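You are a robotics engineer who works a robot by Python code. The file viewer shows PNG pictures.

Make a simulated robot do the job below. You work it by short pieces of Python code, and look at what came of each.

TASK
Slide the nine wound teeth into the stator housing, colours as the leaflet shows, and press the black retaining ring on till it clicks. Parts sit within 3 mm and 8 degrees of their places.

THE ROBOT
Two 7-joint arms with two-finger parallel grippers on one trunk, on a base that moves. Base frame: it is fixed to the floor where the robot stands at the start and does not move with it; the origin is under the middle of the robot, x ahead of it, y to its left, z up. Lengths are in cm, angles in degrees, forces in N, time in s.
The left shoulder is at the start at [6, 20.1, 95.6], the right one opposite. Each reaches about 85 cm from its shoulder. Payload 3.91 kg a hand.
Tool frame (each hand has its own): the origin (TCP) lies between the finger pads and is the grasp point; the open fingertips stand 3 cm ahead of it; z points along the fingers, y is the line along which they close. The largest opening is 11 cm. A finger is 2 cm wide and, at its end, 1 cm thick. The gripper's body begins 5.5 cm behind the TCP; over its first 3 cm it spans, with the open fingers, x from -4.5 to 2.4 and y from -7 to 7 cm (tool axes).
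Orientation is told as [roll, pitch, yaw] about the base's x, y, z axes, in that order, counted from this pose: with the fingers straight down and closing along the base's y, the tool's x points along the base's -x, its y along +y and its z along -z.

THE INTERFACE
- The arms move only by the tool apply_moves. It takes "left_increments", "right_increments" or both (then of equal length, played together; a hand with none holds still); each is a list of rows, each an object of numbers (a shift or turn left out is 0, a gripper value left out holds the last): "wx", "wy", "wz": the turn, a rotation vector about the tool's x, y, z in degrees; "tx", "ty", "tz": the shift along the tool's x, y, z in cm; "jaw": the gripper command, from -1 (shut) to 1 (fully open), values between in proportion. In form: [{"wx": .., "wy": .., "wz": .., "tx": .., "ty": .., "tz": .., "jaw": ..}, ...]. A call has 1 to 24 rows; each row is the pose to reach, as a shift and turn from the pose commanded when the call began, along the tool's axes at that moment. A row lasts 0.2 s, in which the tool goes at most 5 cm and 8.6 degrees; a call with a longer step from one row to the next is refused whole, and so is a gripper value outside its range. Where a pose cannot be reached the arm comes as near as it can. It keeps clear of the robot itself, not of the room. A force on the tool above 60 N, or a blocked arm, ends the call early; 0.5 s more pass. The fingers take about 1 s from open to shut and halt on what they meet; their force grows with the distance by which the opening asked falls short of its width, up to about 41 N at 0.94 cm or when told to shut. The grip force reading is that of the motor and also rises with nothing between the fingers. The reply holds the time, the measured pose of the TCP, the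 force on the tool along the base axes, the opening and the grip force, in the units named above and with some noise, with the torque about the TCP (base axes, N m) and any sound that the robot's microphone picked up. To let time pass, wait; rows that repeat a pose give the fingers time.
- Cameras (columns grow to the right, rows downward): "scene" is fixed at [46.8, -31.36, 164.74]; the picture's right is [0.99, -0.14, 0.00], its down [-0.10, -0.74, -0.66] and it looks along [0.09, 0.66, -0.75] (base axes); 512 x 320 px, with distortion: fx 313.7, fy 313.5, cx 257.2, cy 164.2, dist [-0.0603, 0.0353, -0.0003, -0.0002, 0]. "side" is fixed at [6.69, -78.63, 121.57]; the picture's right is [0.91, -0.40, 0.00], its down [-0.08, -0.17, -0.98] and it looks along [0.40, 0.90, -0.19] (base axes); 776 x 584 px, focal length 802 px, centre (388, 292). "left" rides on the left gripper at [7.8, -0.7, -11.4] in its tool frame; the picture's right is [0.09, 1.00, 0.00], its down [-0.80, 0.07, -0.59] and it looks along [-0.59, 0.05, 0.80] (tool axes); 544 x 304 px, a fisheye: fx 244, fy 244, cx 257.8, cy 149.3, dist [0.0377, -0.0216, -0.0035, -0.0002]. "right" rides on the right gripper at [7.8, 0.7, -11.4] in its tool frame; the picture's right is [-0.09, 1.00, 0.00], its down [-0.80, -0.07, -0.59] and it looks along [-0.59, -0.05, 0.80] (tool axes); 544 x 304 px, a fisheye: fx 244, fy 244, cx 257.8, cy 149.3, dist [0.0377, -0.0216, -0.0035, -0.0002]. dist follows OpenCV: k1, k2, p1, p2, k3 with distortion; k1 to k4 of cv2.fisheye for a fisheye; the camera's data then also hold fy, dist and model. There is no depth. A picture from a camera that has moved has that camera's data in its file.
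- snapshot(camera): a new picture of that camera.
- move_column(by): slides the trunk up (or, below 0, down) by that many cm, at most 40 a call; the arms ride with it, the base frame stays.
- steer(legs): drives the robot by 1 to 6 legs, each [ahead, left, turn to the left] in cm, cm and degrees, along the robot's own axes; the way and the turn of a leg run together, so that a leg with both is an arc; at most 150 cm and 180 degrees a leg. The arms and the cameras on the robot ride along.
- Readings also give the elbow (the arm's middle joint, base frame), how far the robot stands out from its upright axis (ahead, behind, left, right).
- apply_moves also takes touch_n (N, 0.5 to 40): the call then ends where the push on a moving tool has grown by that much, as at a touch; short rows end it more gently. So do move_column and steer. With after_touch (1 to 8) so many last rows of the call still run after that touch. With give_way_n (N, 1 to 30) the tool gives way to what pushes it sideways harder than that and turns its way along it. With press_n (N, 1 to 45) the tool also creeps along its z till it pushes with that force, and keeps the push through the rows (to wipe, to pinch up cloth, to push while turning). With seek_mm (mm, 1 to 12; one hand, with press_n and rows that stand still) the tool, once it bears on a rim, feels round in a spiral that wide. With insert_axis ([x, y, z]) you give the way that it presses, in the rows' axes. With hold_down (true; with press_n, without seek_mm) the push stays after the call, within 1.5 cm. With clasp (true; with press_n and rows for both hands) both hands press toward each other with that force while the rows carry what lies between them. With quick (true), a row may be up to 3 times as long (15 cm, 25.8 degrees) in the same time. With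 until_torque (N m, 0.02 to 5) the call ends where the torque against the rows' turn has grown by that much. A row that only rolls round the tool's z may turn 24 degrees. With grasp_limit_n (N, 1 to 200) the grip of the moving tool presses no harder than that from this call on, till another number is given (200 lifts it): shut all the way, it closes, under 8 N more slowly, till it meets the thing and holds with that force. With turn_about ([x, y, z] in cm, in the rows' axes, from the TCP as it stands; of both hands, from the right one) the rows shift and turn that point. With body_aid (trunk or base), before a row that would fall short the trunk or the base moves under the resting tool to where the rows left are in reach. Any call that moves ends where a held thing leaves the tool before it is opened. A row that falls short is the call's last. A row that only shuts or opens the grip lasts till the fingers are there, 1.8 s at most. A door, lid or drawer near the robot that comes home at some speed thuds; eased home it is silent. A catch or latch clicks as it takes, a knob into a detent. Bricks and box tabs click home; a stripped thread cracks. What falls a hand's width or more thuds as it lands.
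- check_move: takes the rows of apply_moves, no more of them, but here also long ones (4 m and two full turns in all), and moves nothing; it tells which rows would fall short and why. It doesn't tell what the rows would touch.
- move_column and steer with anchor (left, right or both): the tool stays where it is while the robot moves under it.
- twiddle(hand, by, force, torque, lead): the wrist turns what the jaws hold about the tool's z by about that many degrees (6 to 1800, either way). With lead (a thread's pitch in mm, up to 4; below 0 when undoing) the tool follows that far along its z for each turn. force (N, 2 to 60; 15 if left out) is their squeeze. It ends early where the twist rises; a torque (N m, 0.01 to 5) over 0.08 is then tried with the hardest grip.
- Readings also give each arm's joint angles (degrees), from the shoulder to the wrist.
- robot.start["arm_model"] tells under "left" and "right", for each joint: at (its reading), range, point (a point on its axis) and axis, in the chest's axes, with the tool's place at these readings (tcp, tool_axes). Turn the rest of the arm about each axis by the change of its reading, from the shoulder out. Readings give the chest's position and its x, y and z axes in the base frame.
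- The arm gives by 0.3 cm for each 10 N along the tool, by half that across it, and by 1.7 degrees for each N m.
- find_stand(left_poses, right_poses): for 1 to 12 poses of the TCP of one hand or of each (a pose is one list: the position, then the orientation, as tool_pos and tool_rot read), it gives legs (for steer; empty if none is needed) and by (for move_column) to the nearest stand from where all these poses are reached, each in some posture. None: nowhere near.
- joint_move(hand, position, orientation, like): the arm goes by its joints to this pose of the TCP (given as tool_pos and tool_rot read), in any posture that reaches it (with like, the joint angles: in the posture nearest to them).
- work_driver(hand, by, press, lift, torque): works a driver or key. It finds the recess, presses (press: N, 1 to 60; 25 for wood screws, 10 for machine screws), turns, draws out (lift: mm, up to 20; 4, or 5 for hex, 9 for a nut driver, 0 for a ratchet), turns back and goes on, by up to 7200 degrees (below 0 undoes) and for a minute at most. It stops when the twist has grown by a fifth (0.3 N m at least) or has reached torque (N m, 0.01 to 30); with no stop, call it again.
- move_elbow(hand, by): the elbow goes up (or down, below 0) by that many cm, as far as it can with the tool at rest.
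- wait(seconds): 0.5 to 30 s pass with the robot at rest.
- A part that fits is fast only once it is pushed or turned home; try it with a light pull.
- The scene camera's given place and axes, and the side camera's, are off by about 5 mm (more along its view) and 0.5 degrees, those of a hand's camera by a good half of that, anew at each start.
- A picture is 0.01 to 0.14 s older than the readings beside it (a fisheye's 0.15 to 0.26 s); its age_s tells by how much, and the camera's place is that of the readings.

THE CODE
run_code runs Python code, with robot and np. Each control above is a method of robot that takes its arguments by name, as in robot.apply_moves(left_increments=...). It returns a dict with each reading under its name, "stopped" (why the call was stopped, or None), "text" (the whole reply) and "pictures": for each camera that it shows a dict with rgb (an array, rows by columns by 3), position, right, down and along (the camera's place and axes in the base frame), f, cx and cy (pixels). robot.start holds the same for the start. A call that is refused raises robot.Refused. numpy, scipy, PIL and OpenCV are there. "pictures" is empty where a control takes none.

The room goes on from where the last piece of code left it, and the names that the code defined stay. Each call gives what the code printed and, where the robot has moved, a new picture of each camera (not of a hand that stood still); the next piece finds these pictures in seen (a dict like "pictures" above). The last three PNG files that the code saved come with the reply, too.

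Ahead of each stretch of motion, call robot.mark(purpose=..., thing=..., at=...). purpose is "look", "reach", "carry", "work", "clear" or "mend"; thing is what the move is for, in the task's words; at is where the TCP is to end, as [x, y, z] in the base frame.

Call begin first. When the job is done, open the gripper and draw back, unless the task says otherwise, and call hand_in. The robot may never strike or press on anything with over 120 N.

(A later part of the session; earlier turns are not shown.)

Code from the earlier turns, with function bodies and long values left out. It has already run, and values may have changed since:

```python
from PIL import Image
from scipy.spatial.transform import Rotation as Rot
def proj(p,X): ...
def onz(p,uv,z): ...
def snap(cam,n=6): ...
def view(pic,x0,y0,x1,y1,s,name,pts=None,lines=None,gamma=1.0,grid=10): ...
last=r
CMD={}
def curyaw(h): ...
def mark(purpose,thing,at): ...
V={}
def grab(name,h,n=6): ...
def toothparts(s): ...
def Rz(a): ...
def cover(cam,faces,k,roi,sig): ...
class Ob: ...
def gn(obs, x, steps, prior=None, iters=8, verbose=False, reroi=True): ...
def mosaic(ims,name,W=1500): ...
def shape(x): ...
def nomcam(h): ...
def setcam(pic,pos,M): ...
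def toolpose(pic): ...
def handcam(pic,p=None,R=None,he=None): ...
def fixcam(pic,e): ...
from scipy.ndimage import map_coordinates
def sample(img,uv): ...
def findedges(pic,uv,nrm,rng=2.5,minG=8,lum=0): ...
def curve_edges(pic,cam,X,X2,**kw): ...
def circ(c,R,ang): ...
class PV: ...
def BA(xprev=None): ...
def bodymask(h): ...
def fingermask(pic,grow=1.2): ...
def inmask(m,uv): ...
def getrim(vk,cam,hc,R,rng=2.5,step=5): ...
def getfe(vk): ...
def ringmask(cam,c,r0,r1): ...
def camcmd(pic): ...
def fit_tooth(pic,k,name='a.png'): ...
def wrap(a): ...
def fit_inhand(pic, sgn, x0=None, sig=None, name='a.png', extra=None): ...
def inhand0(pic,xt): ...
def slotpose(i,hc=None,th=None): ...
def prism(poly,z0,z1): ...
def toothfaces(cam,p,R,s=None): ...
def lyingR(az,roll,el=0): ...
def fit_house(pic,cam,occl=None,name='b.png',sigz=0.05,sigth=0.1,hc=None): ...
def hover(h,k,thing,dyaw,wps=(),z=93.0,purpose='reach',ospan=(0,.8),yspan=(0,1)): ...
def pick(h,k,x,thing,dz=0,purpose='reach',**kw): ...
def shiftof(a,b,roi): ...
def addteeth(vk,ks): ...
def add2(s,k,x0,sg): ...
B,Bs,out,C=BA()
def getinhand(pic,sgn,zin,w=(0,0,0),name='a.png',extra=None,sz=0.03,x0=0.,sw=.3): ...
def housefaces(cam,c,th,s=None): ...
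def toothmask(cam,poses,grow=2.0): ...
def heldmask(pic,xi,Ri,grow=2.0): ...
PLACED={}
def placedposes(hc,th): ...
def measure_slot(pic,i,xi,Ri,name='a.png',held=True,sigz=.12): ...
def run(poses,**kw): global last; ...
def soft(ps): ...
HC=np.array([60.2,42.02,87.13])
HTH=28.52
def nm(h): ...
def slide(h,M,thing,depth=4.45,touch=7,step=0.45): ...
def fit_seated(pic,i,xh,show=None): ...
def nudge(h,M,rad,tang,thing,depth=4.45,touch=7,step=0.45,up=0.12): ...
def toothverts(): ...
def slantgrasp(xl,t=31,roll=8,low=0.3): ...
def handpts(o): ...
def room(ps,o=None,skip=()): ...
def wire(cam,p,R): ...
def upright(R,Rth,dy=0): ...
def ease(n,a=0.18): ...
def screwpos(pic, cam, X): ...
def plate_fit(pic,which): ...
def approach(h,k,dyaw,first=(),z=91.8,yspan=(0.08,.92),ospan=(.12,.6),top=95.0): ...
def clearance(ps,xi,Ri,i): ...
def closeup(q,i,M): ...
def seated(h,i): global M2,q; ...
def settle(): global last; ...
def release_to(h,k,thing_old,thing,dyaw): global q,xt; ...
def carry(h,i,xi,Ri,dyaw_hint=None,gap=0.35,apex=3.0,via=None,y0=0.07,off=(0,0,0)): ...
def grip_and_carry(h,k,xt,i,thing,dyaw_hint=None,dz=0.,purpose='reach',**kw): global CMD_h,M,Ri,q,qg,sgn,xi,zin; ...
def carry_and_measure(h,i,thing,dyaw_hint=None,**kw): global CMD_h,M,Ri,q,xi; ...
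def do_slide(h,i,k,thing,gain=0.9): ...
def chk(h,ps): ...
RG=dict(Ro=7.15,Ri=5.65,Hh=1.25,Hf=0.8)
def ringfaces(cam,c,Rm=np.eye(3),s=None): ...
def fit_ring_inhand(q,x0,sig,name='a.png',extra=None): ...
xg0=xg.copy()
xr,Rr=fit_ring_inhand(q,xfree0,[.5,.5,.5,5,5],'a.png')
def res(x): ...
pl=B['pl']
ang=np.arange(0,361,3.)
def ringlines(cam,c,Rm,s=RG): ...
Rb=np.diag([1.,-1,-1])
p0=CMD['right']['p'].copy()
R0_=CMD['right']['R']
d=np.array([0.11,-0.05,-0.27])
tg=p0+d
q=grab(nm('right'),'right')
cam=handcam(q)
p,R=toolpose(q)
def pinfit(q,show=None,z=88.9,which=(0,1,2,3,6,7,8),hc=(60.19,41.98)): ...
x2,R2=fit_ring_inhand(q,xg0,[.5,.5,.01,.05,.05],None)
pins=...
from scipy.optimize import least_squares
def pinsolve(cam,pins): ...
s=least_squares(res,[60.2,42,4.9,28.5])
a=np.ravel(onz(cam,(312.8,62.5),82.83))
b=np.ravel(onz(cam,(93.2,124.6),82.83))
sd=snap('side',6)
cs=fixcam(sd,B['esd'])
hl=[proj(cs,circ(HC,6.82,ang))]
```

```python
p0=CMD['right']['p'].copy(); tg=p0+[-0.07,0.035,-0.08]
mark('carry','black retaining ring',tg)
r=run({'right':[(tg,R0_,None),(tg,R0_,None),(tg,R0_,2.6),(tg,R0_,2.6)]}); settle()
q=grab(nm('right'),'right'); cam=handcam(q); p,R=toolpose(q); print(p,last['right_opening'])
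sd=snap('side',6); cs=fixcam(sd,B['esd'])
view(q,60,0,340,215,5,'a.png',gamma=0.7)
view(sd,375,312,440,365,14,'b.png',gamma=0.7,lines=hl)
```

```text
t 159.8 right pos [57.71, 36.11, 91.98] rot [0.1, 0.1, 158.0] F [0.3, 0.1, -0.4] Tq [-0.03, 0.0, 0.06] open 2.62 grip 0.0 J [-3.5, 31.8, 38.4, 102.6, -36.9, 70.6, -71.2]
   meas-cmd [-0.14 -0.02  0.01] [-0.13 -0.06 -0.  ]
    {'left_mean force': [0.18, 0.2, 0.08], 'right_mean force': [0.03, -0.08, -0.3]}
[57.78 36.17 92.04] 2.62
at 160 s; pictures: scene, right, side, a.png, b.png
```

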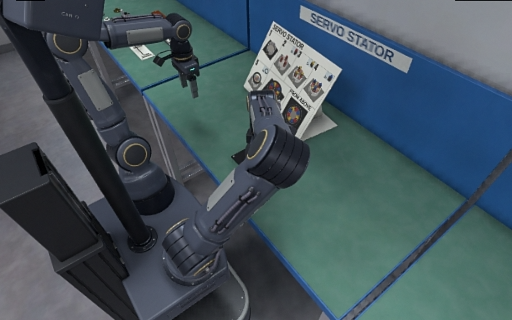

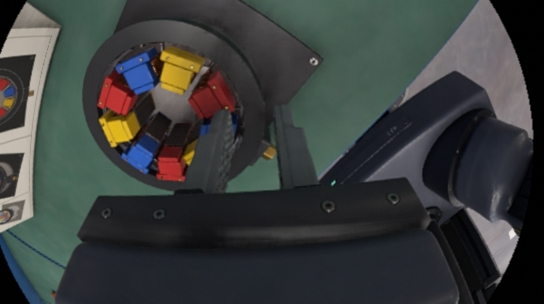

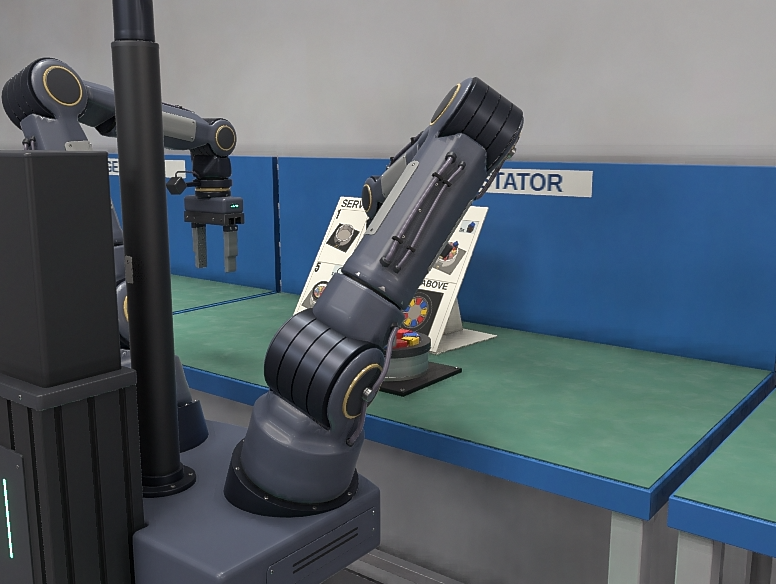

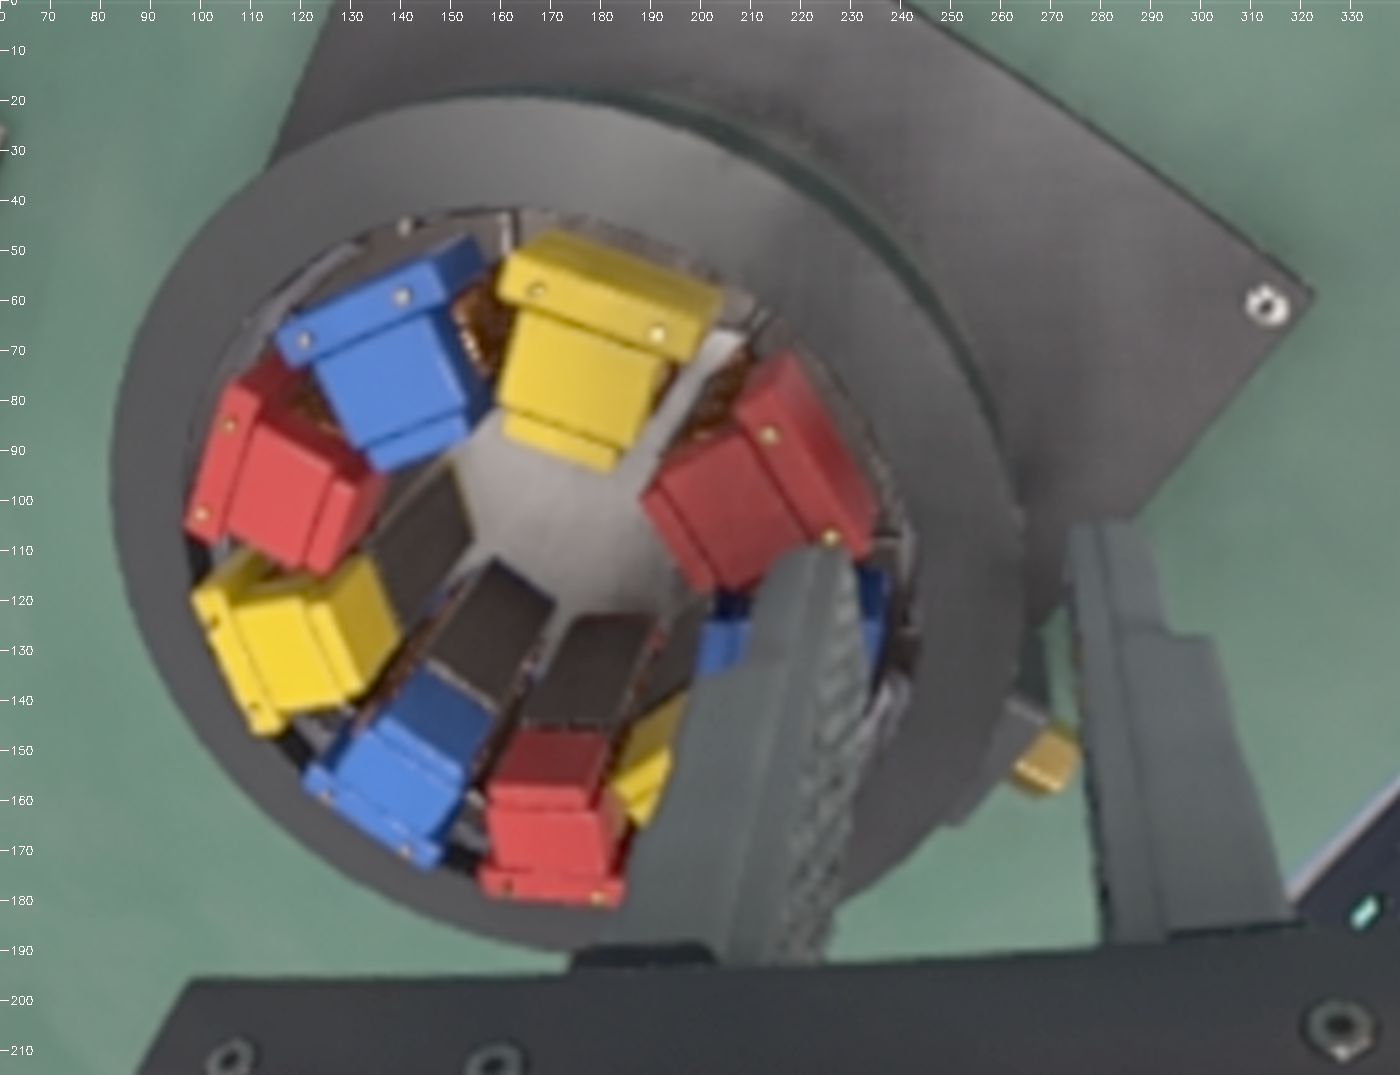

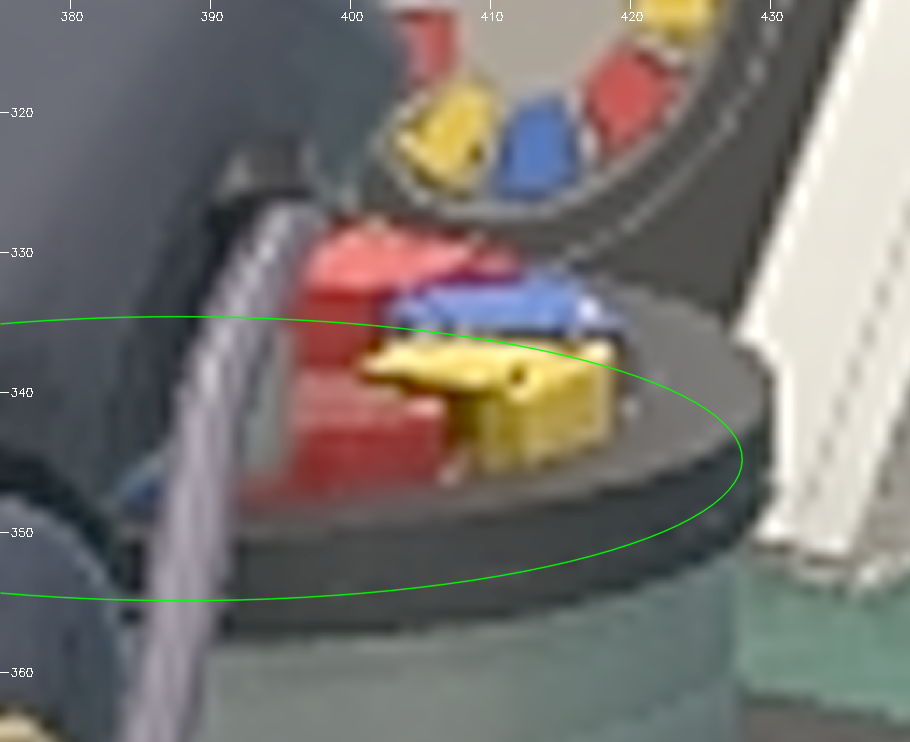

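```python
def fit_ring_world(q,x0,sig=(.5,.5,.5,5,5),name='a.png',sidepic=None):
    cam=handcam(q); m=fingermask(q,2)*toothmask(cam,placedposes(HC,HTH),2.5)
    Rm=lambda x:Rot.from_rotvec([x[3],x[4],0],degrees=True).as_matrix()
    x=np.array(x0,float); o=Ob(cam,lambda x:ringfaces(cam,x[:3],Rm(x),RG2),x,sig=.65,mask=m)
    x,sg=gn([(o,list(range(5)))],x,[.03]*3+[.3]*2,prior=(x.copy(),np.array(sig)),iters=14); print('ring',x,sg.round(3).tolist(),round(o.solve(x),3))
    if name: Image.fromarray(o.show(x,4)).save(name)
    return x,Rm(x)
RG2=dict(RG); RG2['Hf']=0.8
print(PLACED)
xw,Rw=fit_ring_world(q,[60.2,42.05,88.0,0,0])
pins={0:[(106.0,85.0),(100.3,102.8)],1:[(102.8,124.2),(110.8,142.0)],2:[(125.2,159.0),(141.0,170.0)],3:[(161.4,177.2),(179.6,179.2)],6:[(226.2,107.4),(213.8,87.0)],7:[(191.4,66.8),(167.4,58.0)],8:[(140.5,59.4),(120.9,68.2)]}
print(pinsolve(cam,pins))
a=view(sd,375,312,440,365,12,None,gamma=0.7,lines=ringlines(cs,xw[:3],Rw))
b=view(sd,375,312,440,365,12,None,gamma=0.7,lines=ringlines(cs,np.array([60.2,42.02,87.93]),np.eye(3)))
Image.fromarray(np.hstack([a,b])).save('b.png')
a=view(q,70,10,285,205,4,None,gamma=0.6,lines=ringlines(cam,xw[:3],Rw)[:2])
b=view(q,70,10,285,205,4,None,gamma=0.6,lines=ringlines(cam,np.array([60.2,42.05,87.93]),np.eye(3))[:2])
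Image.fromarray(np.hstack([a,b])).save('c.png')
```

```text
{6: 'red2', 0: 'red3', 3: 'red1', 7: 'yel1', 1: 'yel3', 4: 'yel2', 2: 'blue3', 5: 'blue2', 8: 'blue1'}
ring [60.26 42.08 88.06  0.57  0.13] [0.009, 0.01, 0.019, 0.132, 0.138] 0.238
(array([60.23, 42.09, 88.85, 28.22]), np.float64(0.3444721532507952))
at 160 s; pictures: a.png, b.png, c.png
```

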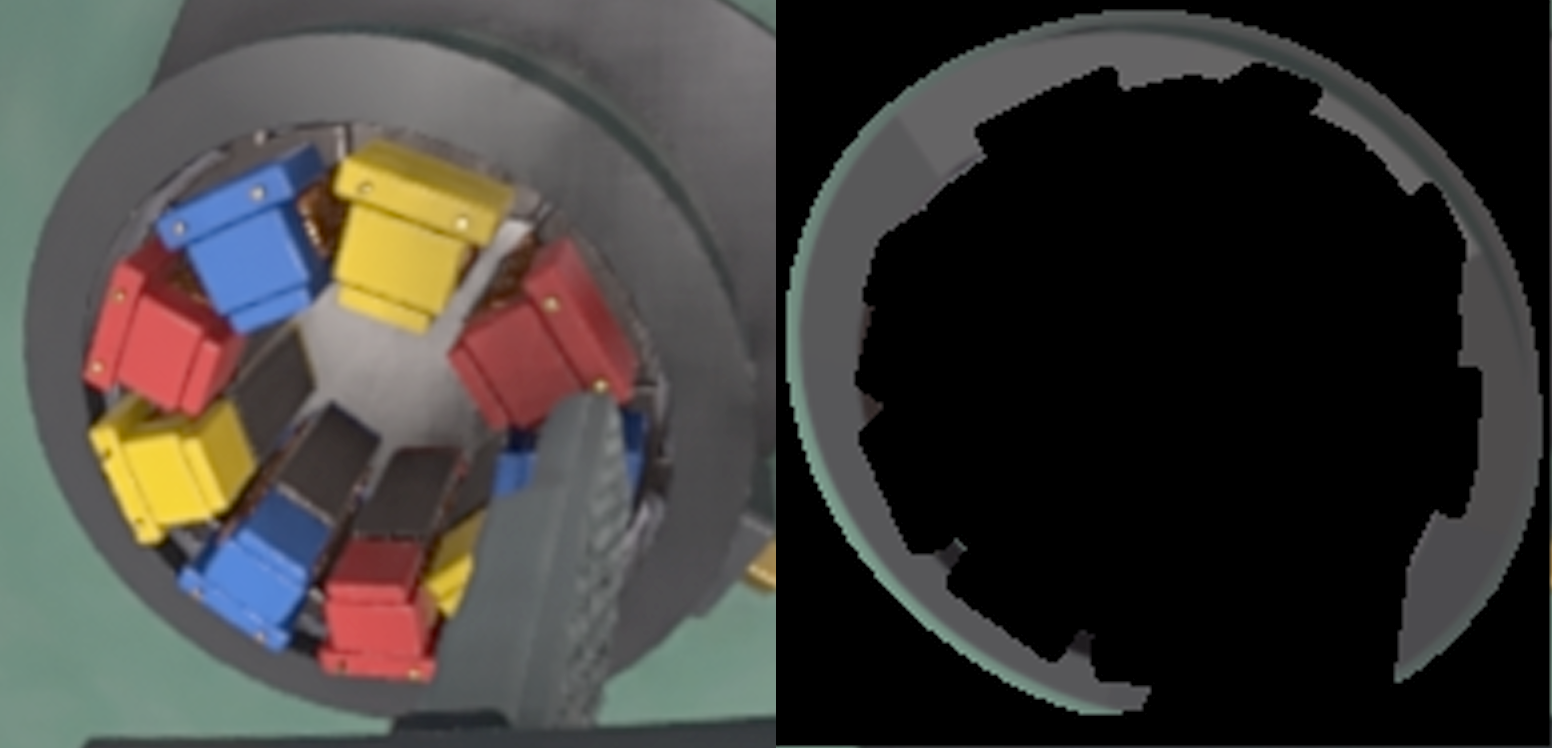

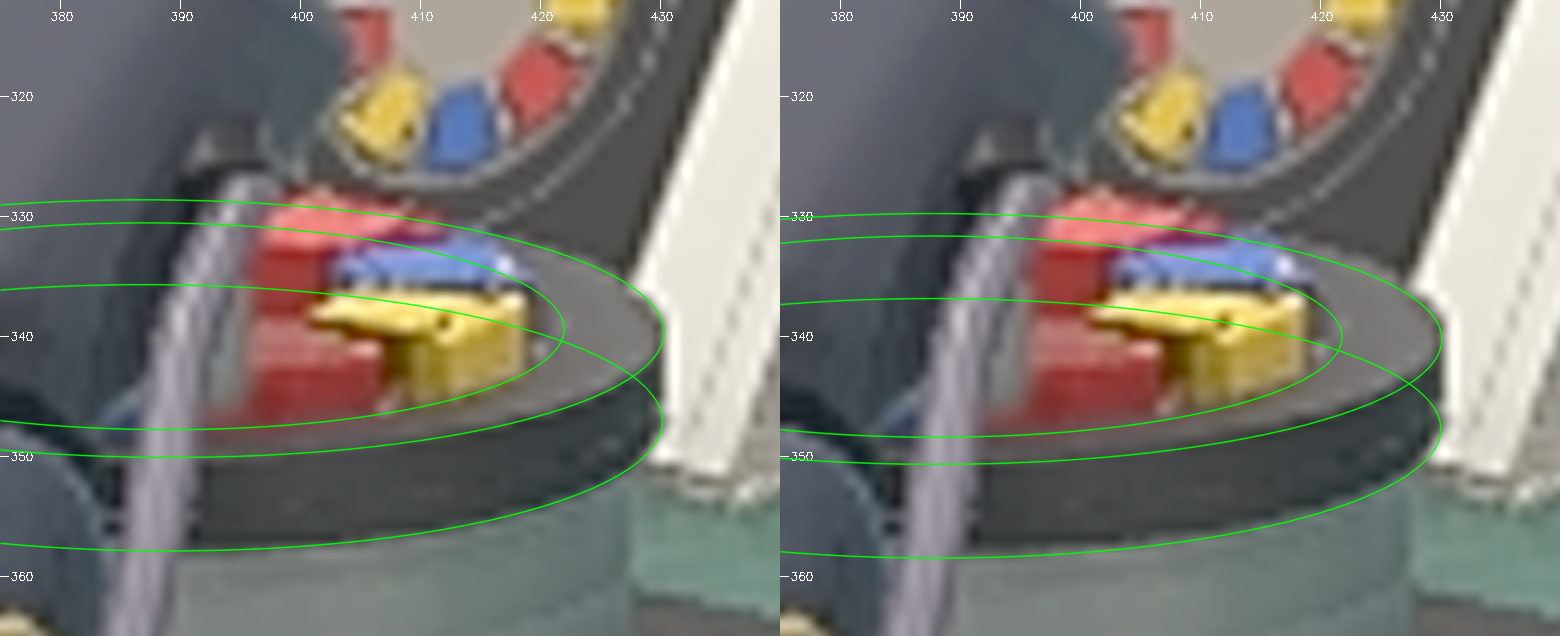

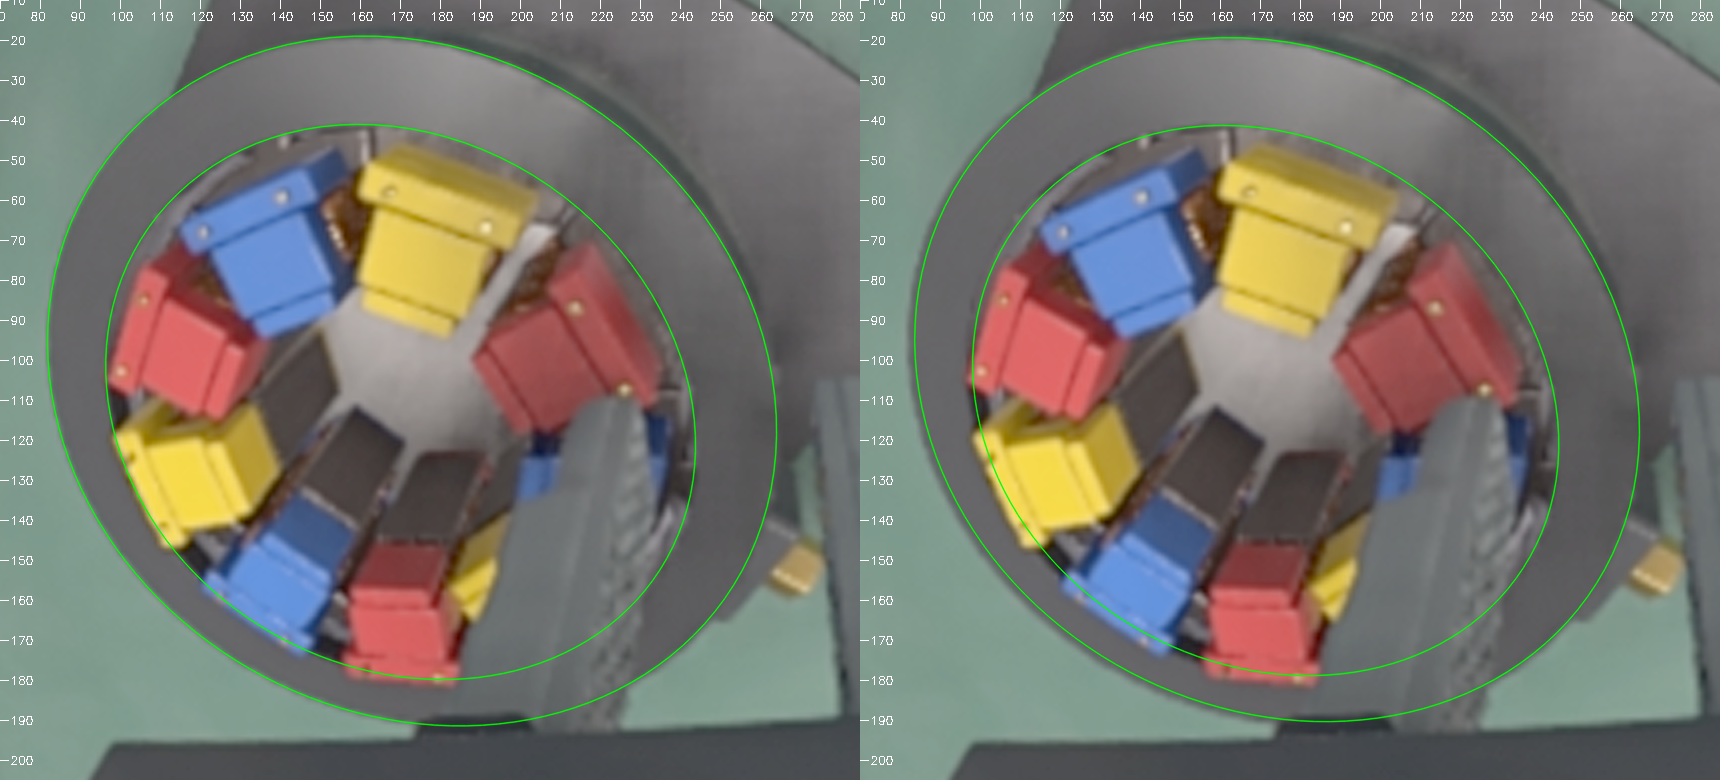

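```python
u=np.array([np.cos(np.radians(248.5)),np.sin(np.radians(248.5)),0])
pc=np.array([60.2,42.02,0])+0.06*u+[0.1,0.1,0]
p0=CMD['right']['p'].copy(); tg=pc+[0,0,92.4]
ts=[0.03,0.14,0.33,0.56,0.77,0.92,0.99,1.0]; zs=[92.5,93.1,93.4,93.4,93.2,92.9,92.55,92.4]; os_=[2.6,4.5,7,9.5,11,11,11,11]
ps=[(np.r_[(p0+(tg-p0)*t)[:2],z],R0_,o) for t,z,o in zip(ts,zs,os_)]
chk('right',ps)
mark('reach','black retaining ring',tg)
r=run({'right':ps}); settle()
q=grab(nm('right'),'right'); cam=handcam(q); p,R=toolpose(q); print(p,last['right_opening'])
view(q,120,0,400,215,5,'a.png',gamma=0.7)
xw,Rw=fit_ring_world(q,[60.2,42.05,88.05,0,0],name='b.png')
```

```text
t 162.2 right pos [60.23, 42.23, 92.22] rot [0.1, 0.1, 158.1] F [-0.4, 0.7, 0.1] Tq [-0.03, 0.0, 0.0] open 11.0 grip 0.0 J [-9.4, 41.3, 36.1, 88.6, -39.6, 75.6, -71.9]
   meas-cmd [-0.05  0.17 -0.18] [-0.13 -0.06  0.1 ]
[60.18 42.21 92.3 ] 11.0
ring [60.19 42.18 88.03  0.06  0.24] [0.008, 0.009, 0.013, 0.133, 0.141] 0.314
at 163 s; pictures: scene, right, side, a.png, b.png
```

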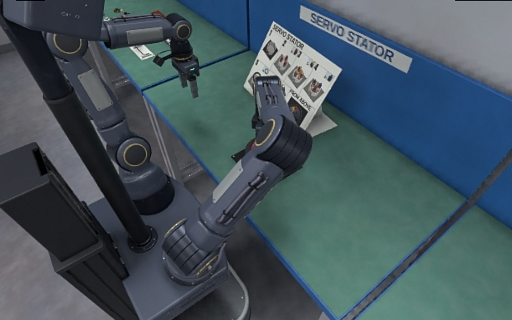

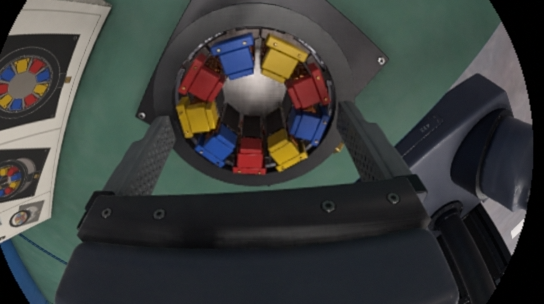

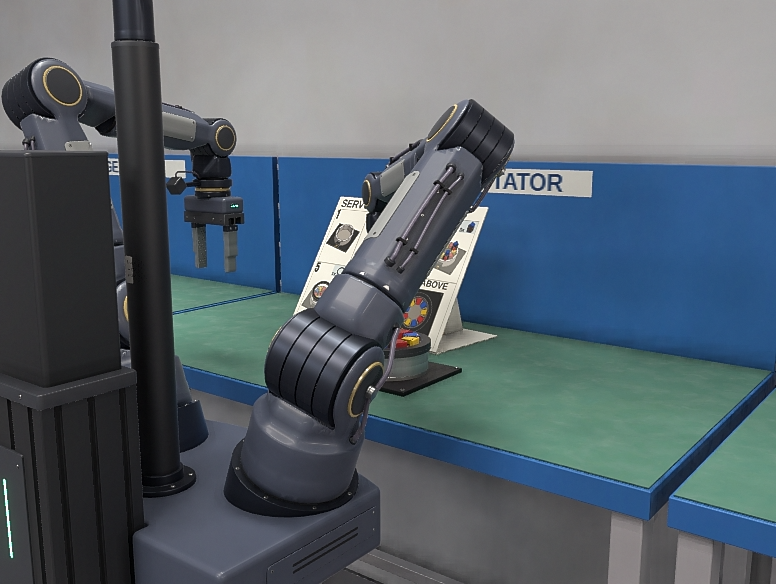

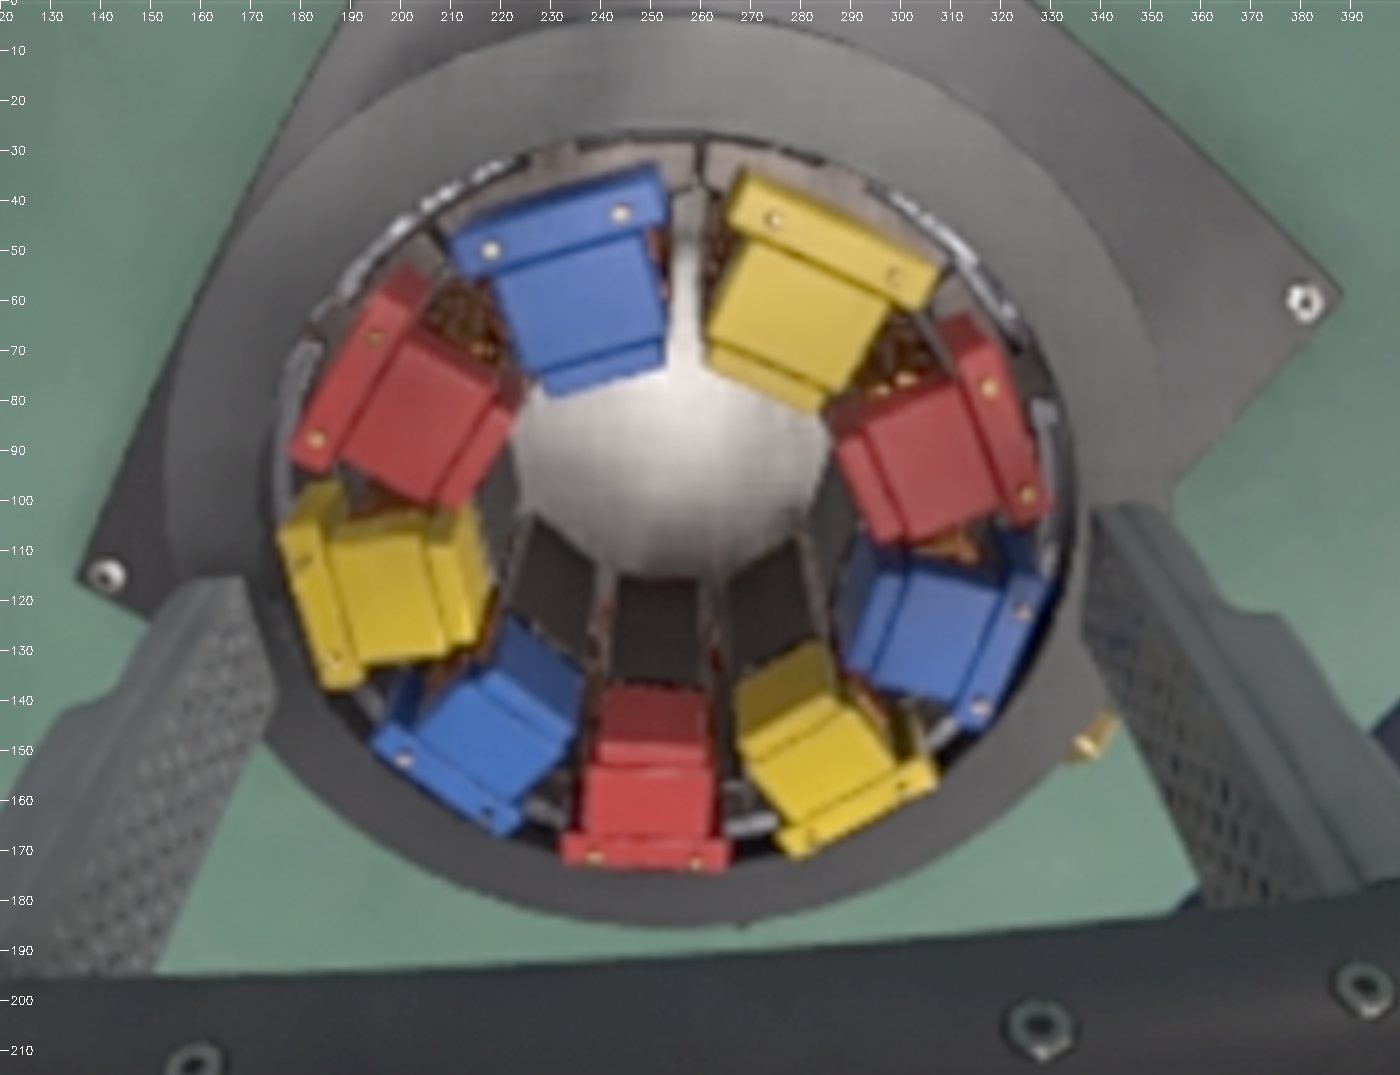

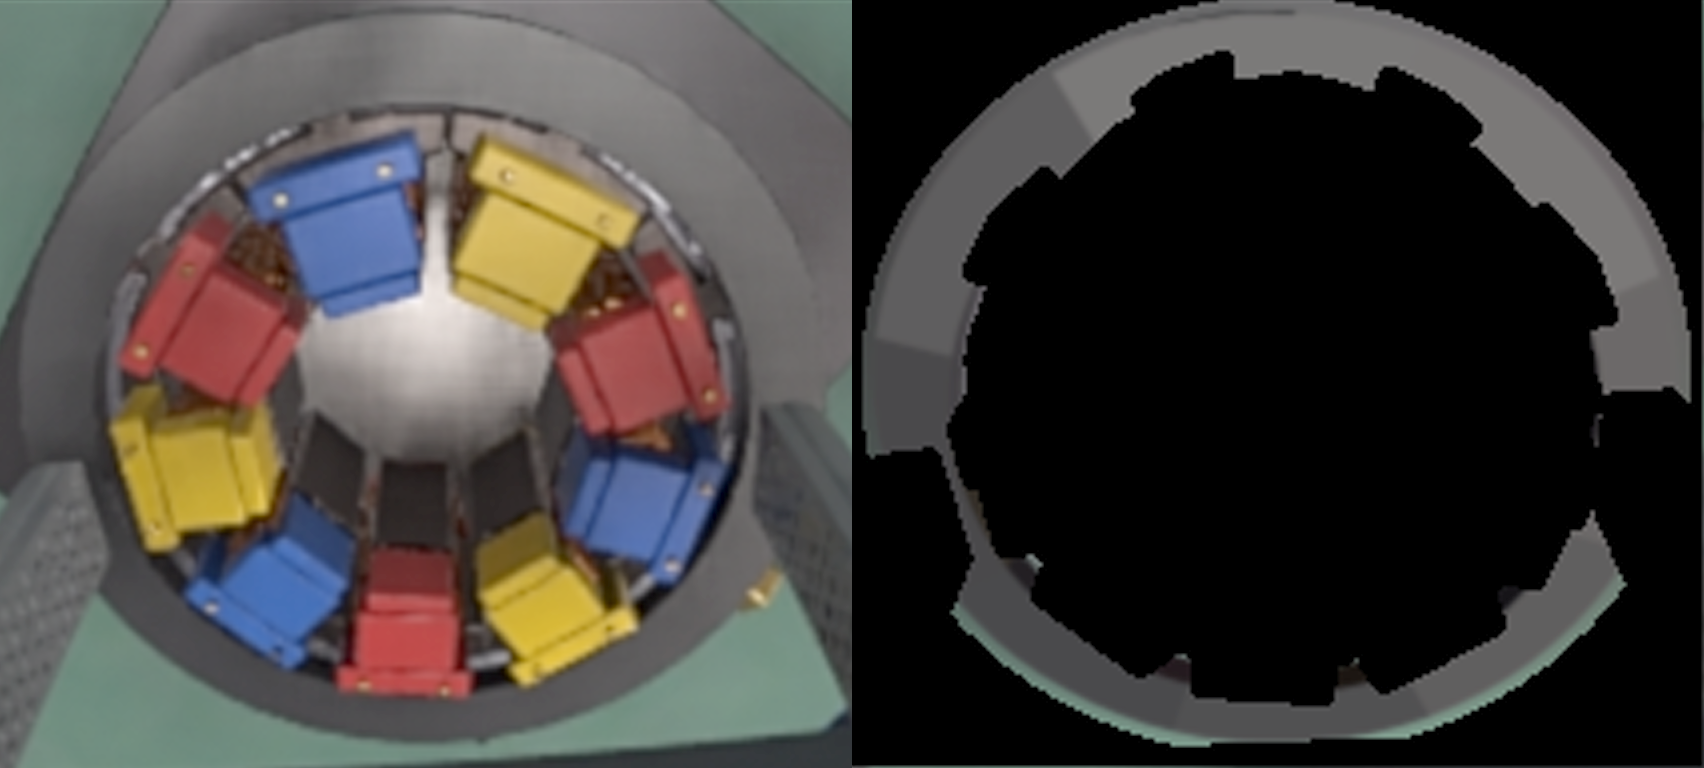

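```python
p0=CMD['right']['p'].copy(); d=np.array([0,-0.08,-1.3]); tg=p0+d
mark('work','black retaining ring',tg+[0,0,-0.3])
r=run({'right':[(p0+d*[1,1,0.35],R0_,None),(p0+d*[1,1,0.72],R0_,None),(p0+d*[1,1,0.92],R0_,None),(tg,R0_,None)]},touch_n=4)
print(r['stopped'])
if r['right_tool_pos'][2]<91.35:
    pp=CMD['right']['p'].copy()
    r=run({'right':[(pp,R0_,None)]*5},press_n=30)
    print(r['text'])
    q=grab(nm('right'),'right'); cam=handcam(q); p,R=toolpose(q); print(p)
    view(q,120,0,400,215,5,'a.png',gamma=0.7)
    sd2=snap('side',6)
    L=ringlines(cs,np.array([60.2,42.02,88.05]),np.eye(3))
    Image.fromarray(np.hstack([view(s_,375,312,440,365,12,None,gamma=0.7,lines=L) for s_ in(sd,sd2)])).save('b.png')
```

```text
t 163.9 right pos [60.2, 41.89, 91.25] rot [0.0, 0.1, 158.1] F [-1.2, 0.3, 2.7] Tq [0.03, 0.07, 0.02] open 11.0 grip 0.2 J [-8.2, 42.2, 36.7, 90.0, -40.9, 74.1, -70.9]
   meas-cmd [-0.08 -0.09  0.15] [-0.04 -0.09  0.1 ]
None
t 165.1 right pos [60.12, 41.95, 90.96] rot [0.0, 0.1, 158.1] F [-0.4, -3.5, 30.3] Tq [-0.28, 0.19, -0.02] open 10.99 grip 0.1 J [-8.2, 42.5, 36.6, 89.8, -41.0, 74.0, -71.0]
   meas-cmd [0. 0. 0.] [0. 0. 0.]
    ['heard: snap']
    {'left_mean force': [-0.03, -0.24, 0.02], 'right_mean force': [-0.58, -2.5, 22.6], 'heard': 'snap'}
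time: 165.1
left_tool_pos: [36.22, 65.21, 101.22]
left_tool_rot: [0.2, 0.2, 28.4]
left_wrist_force: [-0.2, 0.3, 0.0]
left_mean force: [-0.03, -0.24, 0.02]
left_wrist_torque: [0.02, 0.0, 0.07]
left_opening: 6.94
left_grip_force: 0.1
left_joint angles: [6.0, -3.8, 1.8, 103.4, -20.4, 79.7, -0.9]
left_elbow: [9.41, 50.38, 127.25]
right_tool_pos: [60.12, 41.95, 90.96]
right_tool_rot: [0.0, 0.1, 158.1]
right_wrist_force: [-0.4, -3.5, 30.3]
right_mean force: [-0.58, -2.5, 22.6]
right_wrist_torque: [-0.28, 0.19, -0.02]
right_opening: 10.99
right_grip_force: 0.1
right_joint angles: [-8.2, 42.5, 36.6, 89.8, -41.0, 74.0, -71.0]
right_elbow: [58.6, 11.96, 120.07]
right joints allow a turn about the tool's z of: [320.0, -110.0]
trunk travel left (down, up): [-40.1, 18.9]
robot x, y, heading: [20.87, 20.62, 28.8]
stands out: [51.0, 28.7, 37.7, 32.8]
chest position: [21.3, 20.8, 95.69]
chest axes: [[0.8783, 0.4782, 0.0001], [-0.4782, 0.8783, -0.0003], [-0.0002, 0.0003, 1.0]]
heard: snap
[60.21 41.93 90.99]
at 165 s; pictures: scene, right, side, a.png, b.png
```

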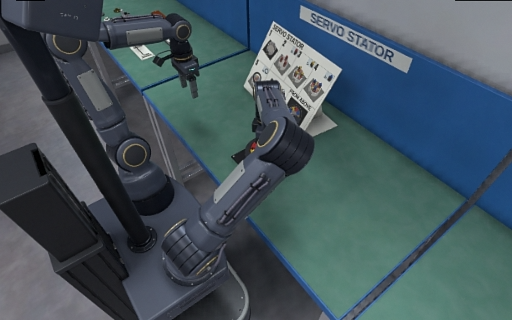

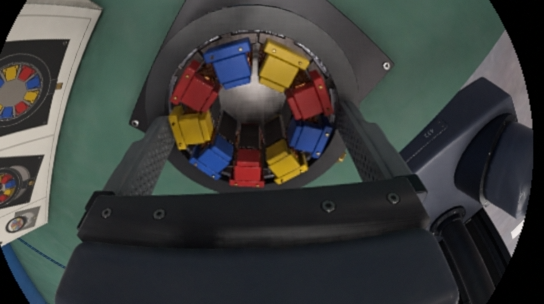

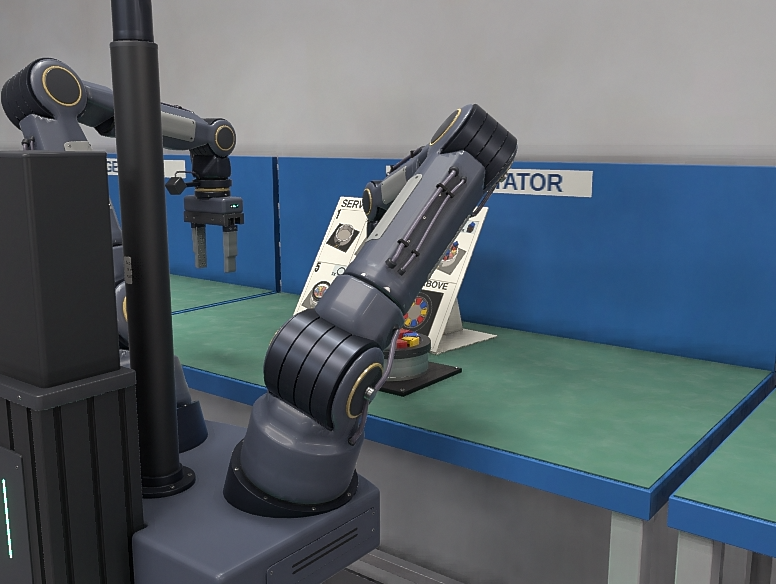

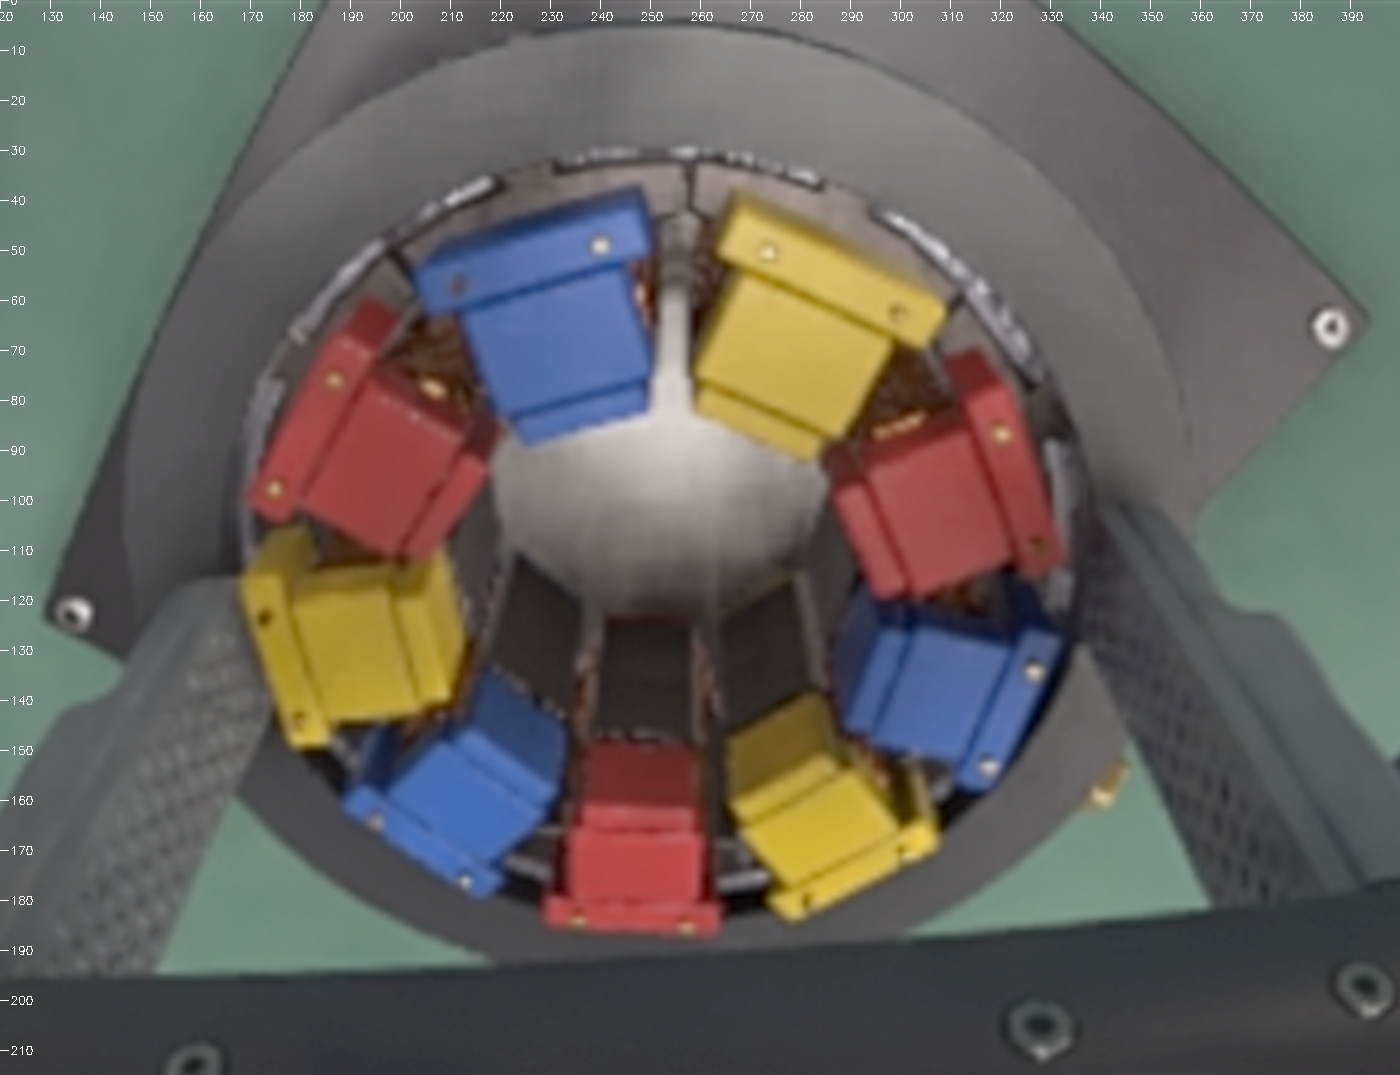

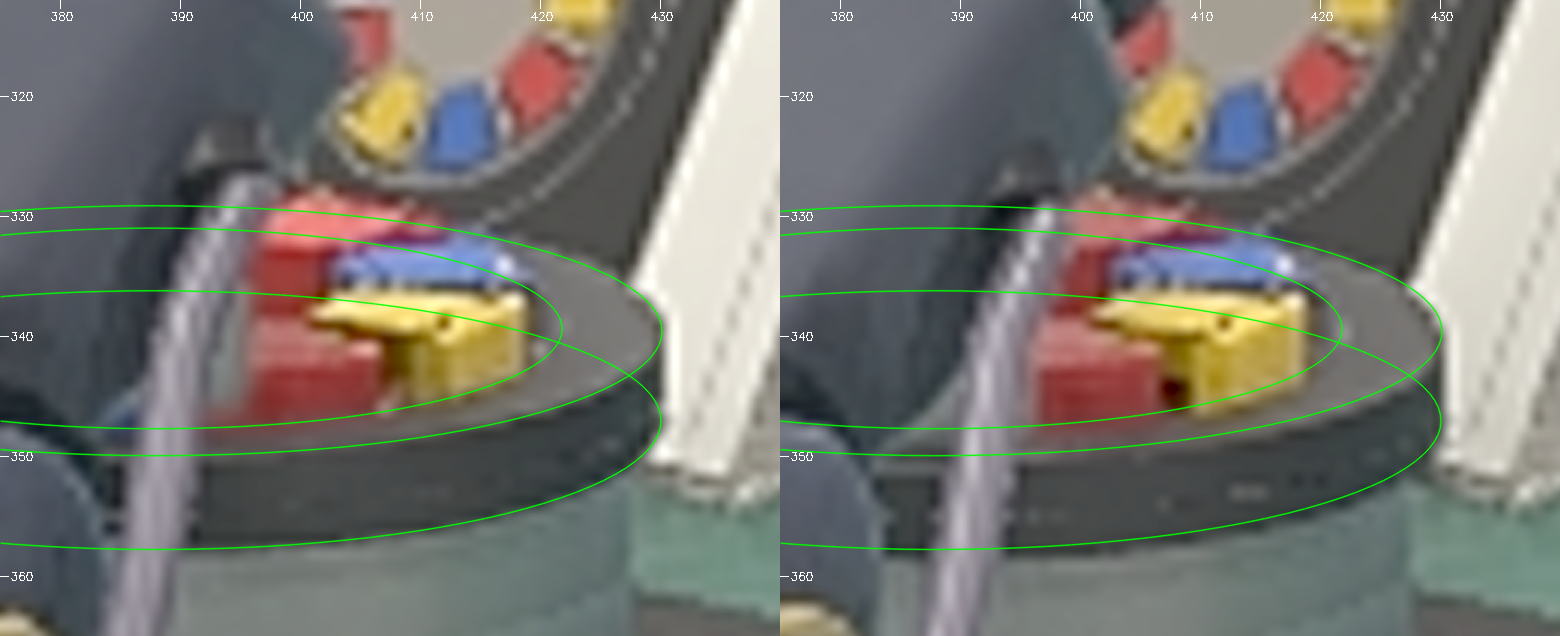

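```python
s_=robot.snapshot(camera='right'); print(s_['text'])
q=grab(nm('right'),'right'); cam=handcam(q); p,R=toolpose(q); print(p)
xw2,Rw2=fit_ring_world(q,[60.2,42.05,87.9,0,0],name='a.png')
print(B['fing'])
```

```text
taken
[60.21 41.93 90.99]
ring [60.25 42.05 87.99 -0.27  0.6 ] [0.006, 0.008, 0.011, 0.111, 0.147] 0.366
[0.97 2.97 0.07]
at 165 s; pictures: a.png
```

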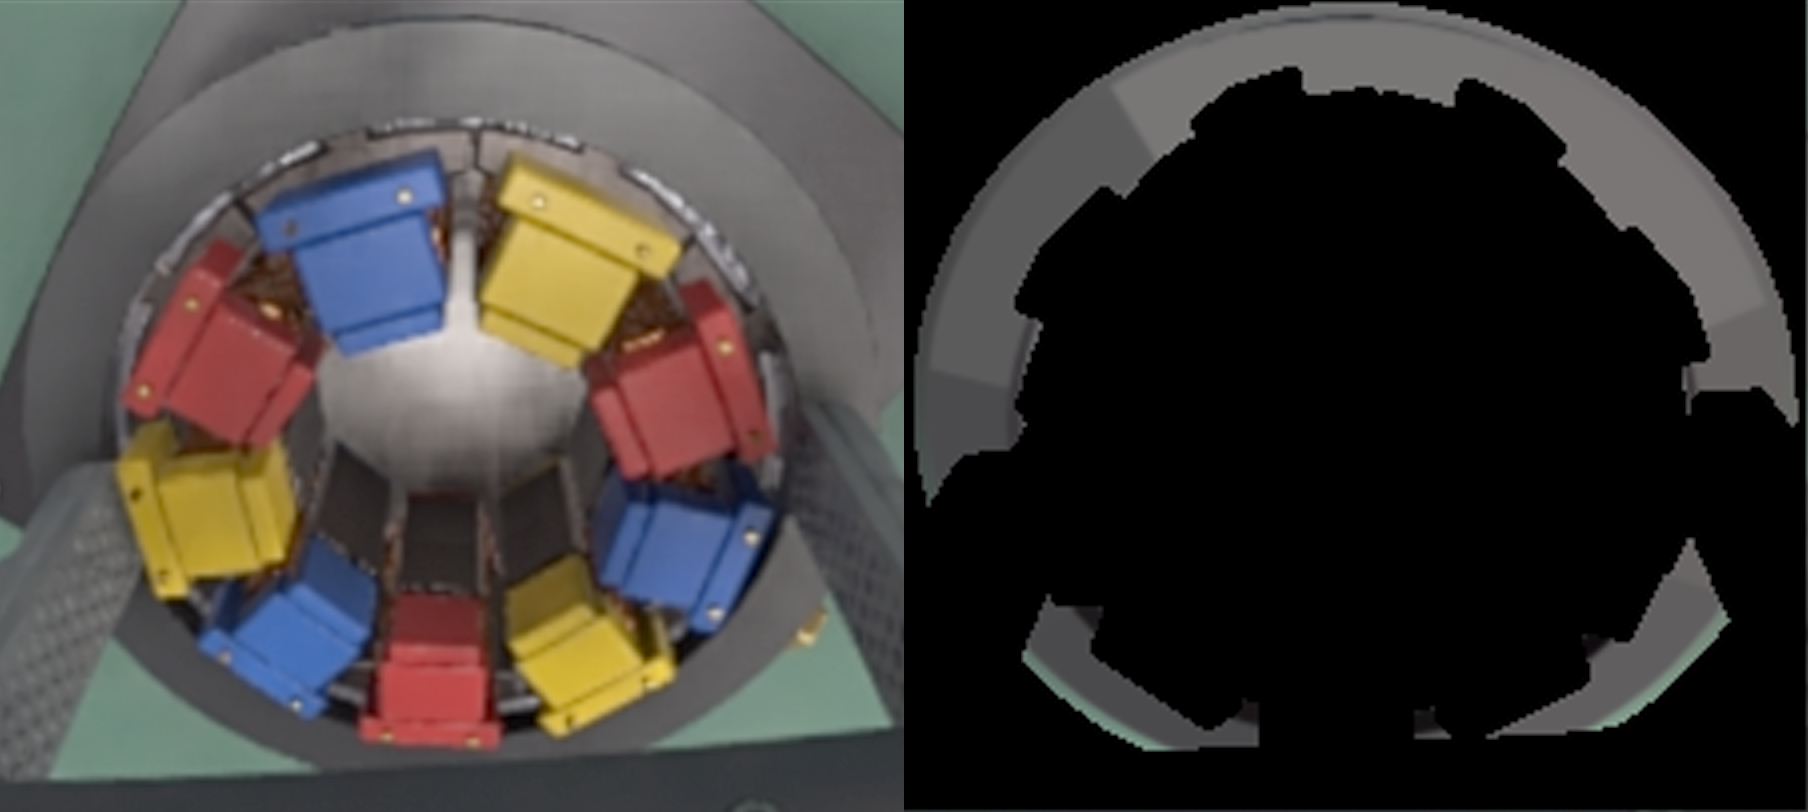

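```python
p0=CMD['right']['p'].copy(); Rc=CMD['right']['R'].copy(); ex=R0_[:,0].copy(); ex[2]=0; ex/=np.linalg.norm(ex); print(ex)
rc=np.array([60.22,42.03,0]); tg=rc+5.9*ex+[0,0,92.3]
ts=[0,0.04,0.25,0.55,0.82,0.97,1.0]; zs=[91.6,92.4,92.7,92.7,92.55,92.35,92.3]
ps=[(np.r_[(p0+(tg-p0)*t)[:2],z],Rc,None) for t,z in zip(ts,zs)]
chk('right',ps)
mark('reach','black retaining ring',tg)
r=run({'right':ps}); settle()
q=grab(nm('right'),'right'); cam=handcam(q); p,R=toolpose(q); print(p,last['right_opening'])
xw2,Rw2=fit_ring_world(q,[60.2,42.05,87.9,0,0],name='b.png')
print('ring centre in tool',R.T@(xw2[:3]-p))
view(q,120,30,400,215,5,'a.png',gamma=0.7)
```

```text
[ 0.93 -0.37  0.  ]
t 166.8 right pos [65.9, 39.85, 91.02] rot [0.0, 0.1, 158.1] F [0.0, 0.6, -0.5] Tq [0.01, -0.02, 0.02] open 11.0 grip 0.1 J [-2.7, 42.2, 35.5, 85.7, -41.4, 75.4, -79.6]
   meas-cmd [ 0.21  0.03 -1.28] [0. 0. 0.]
[65.89 39.86 91.11] 11.0
ring [60.27 41.99 87.88 -2.28 -0.28] [0.025, 0.011, 0.055, 0.374, 0.632] 0.067
ring centre in tool [-6.02  0.13  3.21]
at 167 s; pictures: scene, right, side, b.png, a.png
```

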